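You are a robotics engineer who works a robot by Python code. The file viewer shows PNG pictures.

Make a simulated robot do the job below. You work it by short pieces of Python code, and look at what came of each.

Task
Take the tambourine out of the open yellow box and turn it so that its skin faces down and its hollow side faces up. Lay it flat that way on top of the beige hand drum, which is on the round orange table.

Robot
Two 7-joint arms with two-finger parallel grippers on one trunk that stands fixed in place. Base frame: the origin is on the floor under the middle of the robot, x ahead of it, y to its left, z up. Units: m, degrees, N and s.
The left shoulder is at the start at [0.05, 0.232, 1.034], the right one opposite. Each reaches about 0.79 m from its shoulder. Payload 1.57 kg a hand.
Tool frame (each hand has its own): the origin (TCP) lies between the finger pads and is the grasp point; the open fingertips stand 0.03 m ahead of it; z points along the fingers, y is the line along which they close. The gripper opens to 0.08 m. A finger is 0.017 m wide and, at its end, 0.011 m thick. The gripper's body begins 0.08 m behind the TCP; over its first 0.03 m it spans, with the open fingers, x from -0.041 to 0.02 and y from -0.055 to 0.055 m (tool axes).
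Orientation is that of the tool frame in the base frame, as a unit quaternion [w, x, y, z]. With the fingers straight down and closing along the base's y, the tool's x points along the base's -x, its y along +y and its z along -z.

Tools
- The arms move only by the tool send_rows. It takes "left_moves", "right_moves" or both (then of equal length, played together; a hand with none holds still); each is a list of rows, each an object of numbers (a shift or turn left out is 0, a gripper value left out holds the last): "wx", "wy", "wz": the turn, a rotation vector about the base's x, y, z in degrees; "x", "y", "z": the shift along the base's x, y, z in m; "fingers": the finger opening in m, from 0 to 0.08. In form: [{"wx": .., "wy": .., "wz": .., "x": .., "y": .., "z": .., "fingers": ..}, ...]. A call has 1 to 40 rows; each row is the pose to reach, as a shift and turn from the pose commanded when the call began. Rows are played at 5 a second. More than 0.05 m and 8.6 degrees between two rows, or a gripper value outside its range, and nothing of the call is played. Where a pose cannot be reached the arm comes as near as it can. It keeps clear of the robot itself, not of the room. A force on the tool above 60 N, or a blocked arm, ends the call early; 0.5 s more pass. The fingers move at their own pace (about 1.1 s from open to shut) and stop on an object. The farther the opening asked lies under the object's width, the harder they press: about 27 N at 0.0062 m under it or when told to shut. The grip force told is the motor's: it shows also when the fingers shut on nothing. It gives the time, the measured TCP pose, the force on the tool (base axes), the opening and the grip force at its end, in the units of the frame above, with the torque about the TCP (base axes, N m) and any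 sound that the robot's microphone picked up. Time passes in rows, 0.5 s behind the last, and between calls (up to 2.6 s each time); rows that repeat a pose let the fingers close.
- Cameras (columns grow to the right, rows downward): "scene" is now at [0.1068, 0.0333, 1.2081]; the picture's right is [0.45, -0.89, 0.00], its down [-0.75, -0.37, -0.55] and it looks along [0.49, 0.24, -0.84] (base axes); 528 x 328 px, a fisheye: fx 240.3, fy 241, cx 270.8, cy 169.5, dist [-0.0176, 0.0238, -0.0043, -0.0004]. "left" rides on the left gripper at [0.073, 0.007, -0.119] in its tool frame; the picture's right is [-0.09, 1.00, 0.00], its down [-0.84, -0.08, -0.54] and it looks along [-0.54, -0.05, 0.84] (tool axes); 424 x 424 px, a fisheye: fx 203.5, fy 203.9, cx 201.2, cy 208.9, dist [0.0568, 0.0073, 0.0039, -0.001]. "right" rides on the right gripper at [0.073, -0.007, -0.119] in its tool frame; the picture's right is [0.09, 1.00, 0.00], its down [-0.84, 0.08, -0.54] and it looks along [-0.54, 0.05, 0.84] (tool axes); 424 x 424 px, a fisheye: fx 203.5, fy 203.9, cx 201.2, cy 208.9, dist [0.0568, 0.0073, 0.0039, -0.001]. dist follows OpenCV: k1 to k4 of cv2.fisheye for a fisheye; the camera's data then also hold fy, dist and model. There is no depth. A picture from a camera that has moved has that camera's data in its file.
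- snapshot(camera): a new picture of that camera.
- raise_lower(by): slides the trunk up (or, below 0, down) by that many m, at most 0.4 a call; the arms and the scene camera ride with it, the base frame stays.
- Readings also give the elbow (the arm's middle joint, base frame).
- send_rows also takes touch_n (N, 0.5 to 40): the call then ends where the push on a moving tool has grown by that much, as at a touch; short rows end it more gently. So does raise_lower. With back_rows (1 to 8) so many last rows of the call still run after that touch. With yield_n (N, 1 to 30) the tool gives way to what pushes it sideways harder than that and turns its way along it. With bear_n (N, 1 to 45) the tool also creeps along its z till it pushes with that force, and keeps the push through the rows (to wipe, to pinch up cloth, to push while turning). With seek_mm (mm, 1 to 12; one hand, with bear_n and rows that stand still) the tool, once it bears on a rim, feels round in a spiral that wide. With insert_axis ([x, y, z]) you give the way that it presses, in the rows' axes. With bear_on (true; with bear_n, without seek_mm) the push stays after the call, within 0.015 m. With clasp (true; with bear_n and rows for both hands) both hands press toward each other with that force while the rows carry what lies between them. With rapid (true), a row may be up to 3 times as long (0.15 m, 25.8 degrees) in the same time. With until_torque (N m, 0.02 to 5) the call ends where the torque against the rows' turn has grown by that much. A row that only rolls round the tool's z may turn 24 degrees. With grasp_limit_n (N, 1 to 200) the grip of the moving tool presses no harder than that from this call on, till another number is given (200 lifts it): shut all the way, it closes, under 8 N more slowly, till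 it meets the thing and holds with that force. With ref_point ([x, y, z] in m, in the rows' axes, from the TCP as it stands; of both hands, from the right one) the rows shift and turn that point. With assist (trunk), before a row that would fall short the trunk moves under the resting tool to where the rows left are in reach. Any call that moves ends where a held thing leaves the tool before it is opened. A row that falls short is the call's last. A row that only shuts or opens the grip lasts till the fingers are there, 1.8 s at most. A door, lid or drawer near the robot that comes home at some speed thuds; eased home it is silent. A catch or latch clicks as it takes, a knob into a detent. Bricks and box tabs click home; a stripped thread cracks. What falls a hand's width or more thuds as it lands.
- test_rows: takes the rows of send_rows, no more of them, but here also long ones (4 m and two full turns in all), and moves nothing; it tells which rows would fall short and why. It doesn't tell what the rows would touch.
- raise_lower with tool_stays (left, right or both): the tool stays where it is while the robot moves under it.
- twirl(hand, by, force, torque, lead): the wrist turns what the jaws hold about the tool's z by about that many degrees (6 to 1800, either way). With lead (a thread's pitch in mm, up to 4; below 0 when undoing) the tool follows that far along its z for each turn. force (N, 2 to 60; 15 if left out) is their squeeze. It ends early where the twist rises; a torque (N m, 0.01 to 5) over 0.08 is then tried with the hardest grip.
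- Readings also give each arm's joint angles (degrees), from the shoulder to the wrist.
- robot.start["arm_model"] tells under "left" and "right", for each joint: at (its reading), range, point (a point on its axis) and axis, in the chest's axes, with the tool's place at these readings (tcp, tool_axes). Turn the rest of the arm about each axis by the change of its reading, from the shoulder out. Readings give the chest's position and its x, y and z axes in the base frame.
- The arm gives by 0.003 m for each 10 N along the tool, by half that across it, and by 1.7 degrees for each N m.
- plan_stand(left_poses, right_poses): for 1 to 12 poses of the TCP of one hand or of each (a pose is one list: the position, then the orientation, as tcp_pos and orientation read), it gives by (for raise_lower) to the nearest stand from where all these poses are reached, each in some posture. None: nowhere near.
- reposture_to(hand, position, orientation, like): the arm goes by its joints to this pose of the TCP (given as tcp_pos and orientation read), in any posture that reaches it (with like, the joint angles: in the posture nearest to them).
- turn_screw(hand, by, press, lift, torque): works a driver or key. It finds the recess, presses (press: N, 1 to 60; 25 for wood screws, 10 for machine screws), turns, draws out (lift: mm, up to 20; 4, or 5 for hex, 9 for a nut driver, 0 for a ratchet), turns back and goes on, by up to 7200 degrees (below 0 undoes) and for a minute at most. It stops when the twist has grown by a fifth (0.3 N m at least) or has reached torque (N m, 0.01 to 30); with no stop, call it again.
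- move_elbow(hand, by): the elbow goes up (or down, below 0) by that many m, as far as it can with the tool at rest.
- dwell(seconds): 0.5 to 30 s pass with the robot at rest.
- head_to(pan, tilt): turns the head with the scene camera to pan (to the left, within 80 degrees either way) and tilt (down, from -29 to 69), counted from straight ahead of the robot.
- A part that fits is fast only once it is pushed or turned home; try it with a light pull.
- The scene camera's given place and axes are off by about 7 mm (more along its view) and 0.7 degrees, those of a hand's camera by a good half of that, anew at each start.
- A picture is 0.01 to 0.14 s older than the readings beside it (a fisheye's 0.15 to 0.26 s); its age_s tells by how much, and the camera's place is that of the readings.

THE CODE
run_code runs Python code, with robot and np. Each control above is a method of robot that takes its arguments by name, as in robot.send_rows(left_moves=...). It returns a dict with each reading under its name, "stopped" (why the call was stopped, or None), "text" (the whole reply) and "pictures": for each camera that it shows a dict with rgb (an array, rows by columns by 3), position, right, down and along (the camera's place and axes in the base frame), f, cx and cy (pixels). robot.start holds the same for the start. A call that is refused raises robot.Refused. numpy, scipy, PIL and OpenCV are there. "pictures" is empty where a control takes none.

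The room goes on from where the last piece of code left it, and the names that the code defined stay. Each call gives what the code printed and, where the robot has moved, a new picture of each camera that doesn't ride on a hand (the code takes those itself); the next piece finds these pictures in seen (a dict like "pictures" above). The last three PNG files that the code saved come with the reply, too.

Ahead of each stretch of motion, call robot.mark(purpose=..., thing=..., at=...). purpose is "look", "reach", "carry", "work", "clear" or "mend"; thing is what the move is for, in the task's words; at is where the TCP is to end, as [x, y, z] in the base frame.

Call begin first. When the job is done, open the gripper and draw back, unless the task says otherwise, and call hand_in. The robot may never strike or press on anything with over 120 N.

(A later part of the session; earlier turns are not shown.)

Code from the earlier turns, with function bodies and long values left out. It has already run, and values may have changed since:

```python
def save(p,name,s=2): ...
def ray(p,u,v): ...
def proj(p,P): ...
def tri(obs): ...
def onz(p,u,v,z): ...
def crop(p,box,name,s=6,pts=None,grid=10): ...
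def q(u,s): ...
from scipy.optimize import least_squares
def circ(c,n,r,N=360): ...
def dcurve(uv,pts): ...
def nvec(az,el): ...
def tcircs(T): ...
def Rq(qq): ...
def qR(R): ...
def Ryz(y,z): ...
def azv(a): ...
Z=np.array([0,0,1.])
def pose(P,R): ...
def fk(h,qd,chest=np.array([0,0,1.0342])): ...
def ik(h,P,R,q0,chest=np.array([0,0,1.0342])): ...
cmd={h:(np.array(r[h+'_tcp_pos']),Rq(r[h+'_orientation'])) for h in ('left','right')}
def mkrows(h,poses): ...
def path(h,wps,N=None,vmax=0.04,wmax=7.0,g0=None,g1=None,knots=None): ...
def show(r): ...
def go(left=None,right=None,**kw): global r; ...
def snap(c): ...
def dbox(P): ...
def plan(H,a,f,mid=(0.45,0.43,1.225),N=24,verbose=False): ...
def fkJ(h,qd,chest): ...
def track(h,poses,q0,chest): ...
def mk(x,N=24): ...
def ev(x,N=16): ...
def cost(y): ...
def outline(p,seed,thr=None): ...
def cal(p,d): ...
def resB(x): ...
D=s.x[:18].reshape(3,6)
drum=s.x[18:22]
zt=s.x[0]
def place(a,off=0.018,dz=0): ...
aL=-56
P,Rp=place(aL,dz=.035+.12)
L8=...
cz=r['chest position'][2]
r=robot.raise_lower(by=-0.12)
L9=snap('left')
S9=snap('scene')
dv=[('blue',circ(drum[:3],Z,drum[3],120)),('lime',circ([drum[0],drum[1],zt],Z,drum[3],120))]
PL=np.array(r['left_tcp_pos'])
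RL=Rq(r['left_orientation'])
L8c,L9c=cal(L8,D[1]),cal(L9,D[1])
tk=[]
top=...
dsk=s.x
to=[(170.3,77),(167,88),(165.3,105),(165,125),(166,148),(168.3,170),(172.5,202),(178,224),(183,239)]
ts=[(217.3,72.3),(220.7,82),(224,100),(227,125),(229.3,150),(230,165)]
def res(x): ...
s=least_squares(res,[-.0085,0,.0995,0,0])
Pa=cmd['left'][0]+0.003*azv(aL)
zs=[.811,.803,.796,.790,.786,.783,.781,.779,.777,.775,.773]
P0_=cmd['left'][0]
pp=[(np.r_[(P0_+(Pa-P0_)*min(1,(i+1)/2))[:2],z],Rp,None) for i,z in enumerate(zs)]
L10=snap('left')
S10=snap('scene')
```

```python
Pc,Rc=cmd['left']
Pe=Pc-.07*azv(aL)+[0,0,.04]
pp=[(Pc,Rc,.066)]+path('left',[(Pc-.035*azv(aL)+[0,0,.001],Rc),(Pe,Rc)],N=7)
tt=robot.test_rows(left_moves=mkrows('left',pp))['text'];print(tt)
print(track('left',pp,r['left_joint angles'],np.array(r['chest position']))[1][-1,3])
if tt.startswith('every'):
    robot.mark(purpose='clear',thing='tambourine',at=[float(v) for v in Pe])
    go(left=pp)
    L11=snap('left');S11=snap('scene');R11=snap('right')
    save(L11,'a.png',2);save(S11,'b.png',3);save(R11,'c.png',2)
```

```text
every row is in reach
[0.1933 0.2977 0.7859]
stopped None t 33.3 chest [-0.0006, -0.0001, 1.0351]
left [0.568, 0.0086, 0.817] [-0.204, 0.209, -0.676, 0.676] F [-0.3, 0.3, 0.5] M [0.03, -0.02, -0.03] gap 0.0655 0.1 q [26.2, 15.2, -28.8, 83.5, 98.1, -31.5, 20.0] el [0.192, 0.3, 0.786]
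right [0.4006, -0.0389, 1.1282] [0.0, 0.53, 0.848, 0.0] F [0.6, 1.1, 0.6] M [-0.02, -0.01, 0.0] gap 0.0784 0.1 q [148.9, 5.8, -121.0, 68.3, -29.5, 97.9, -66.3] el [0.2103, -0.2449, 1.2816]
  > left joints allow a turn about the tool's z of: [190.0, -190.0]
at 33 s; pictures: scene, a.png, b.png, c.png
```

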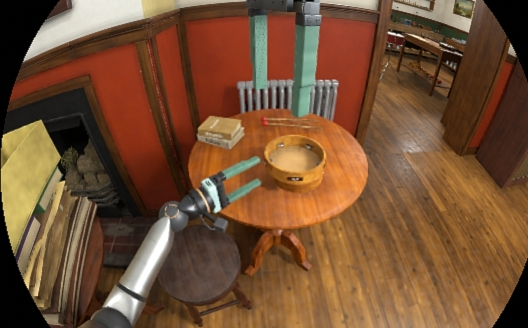

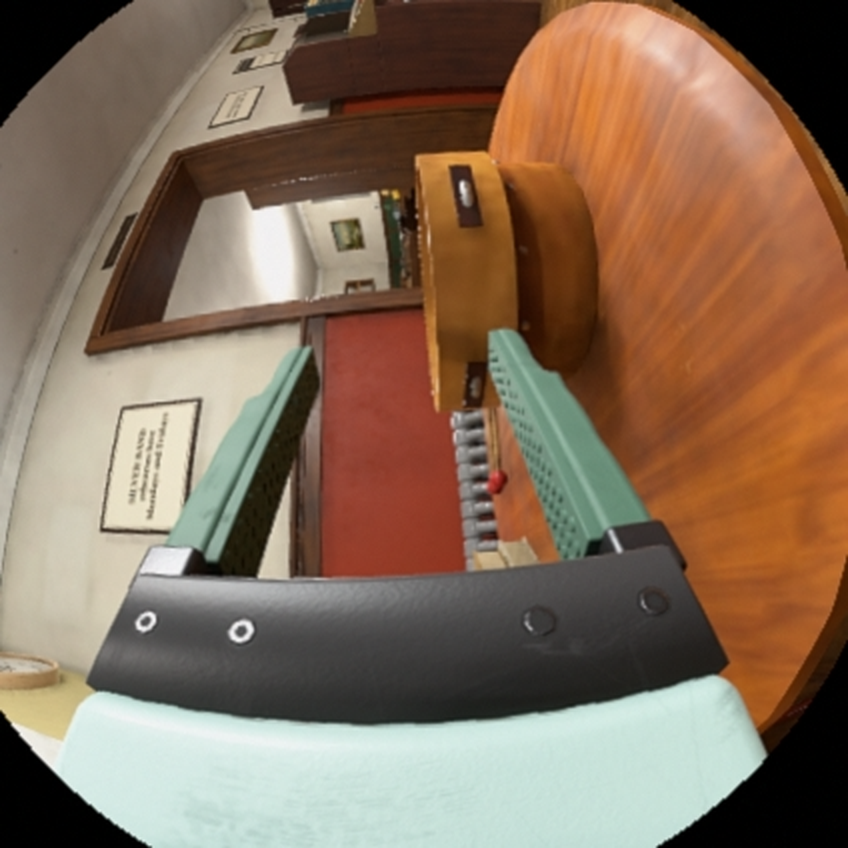

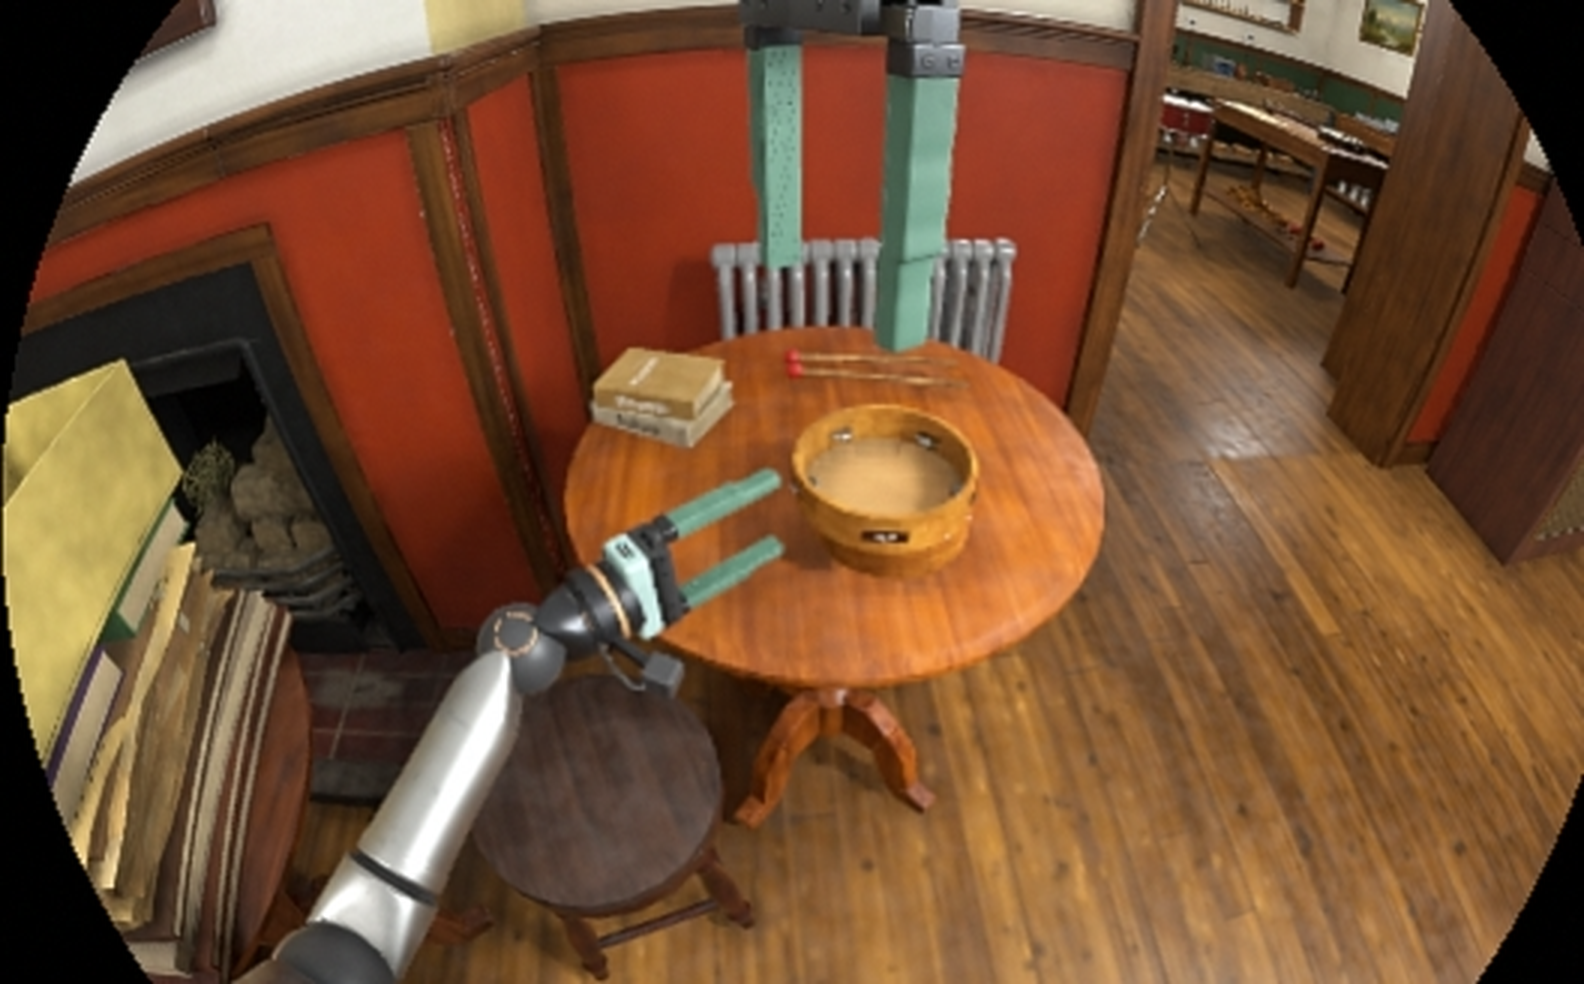

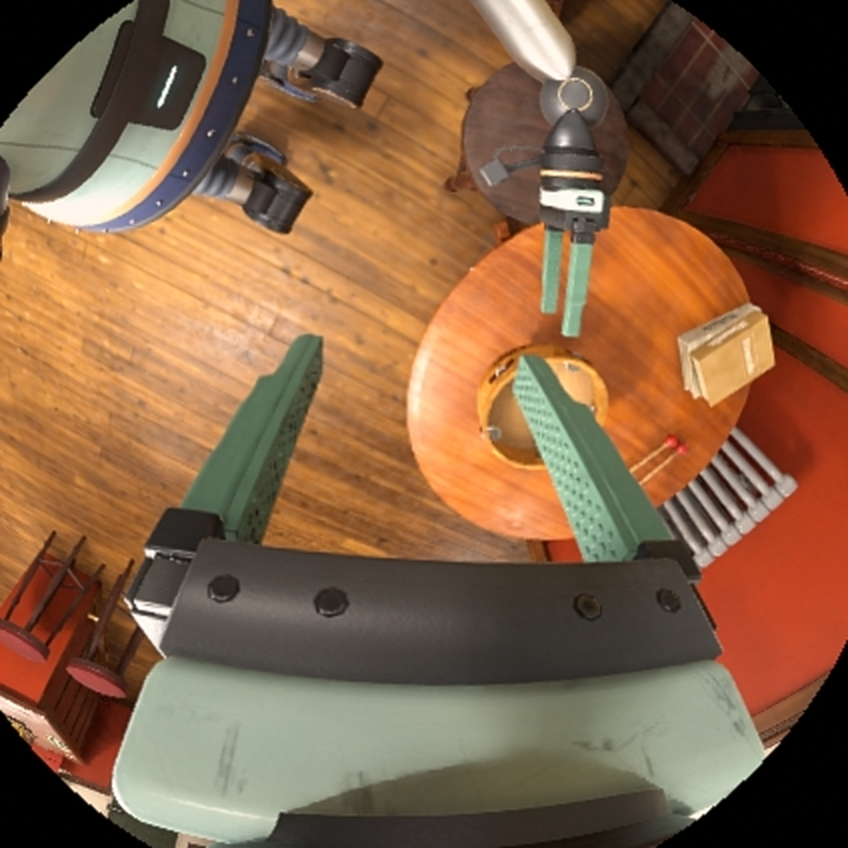

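```python
S12=cal(snap('scene'),D[0])
cT=Pc+Rc.apply([-.008,0,.099]);print(cT,'offset from drum centre',np.linalg.norm(cT[:2]-dsk[:2]),np.linalg.norm(cT[:2]-drum[:2]))
print('box corner',proj(S12,[0.6075,0.5966,1.0354]),'seen',q(124,3),q(361,3))
crop(S12,(220,100,360,220),'a.png',7,[('blue',circ(cT+.0215*Z,Z,.0883,90)),('lime',circ([drum[0],drum[1],zt],Z,drum[3],90))])
```

```text
[ 0.6708 -0.1277  0.7777] offset from drum centre 0.021473378381025445 0.014732906203148613
box corner [[ 39.2376 118.7859]] seen 40.833333333333336 119.83333333333333
at 33 s; pictures: a.png
```

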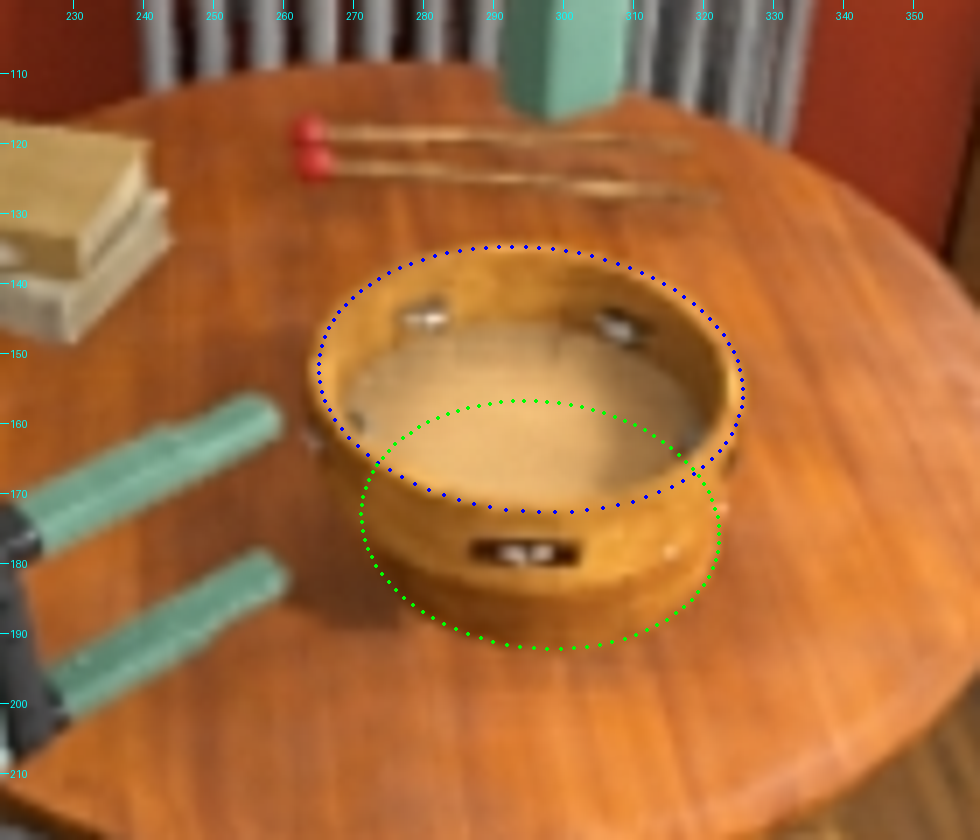

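Request:
hand_in()

```text
Handed in.
```

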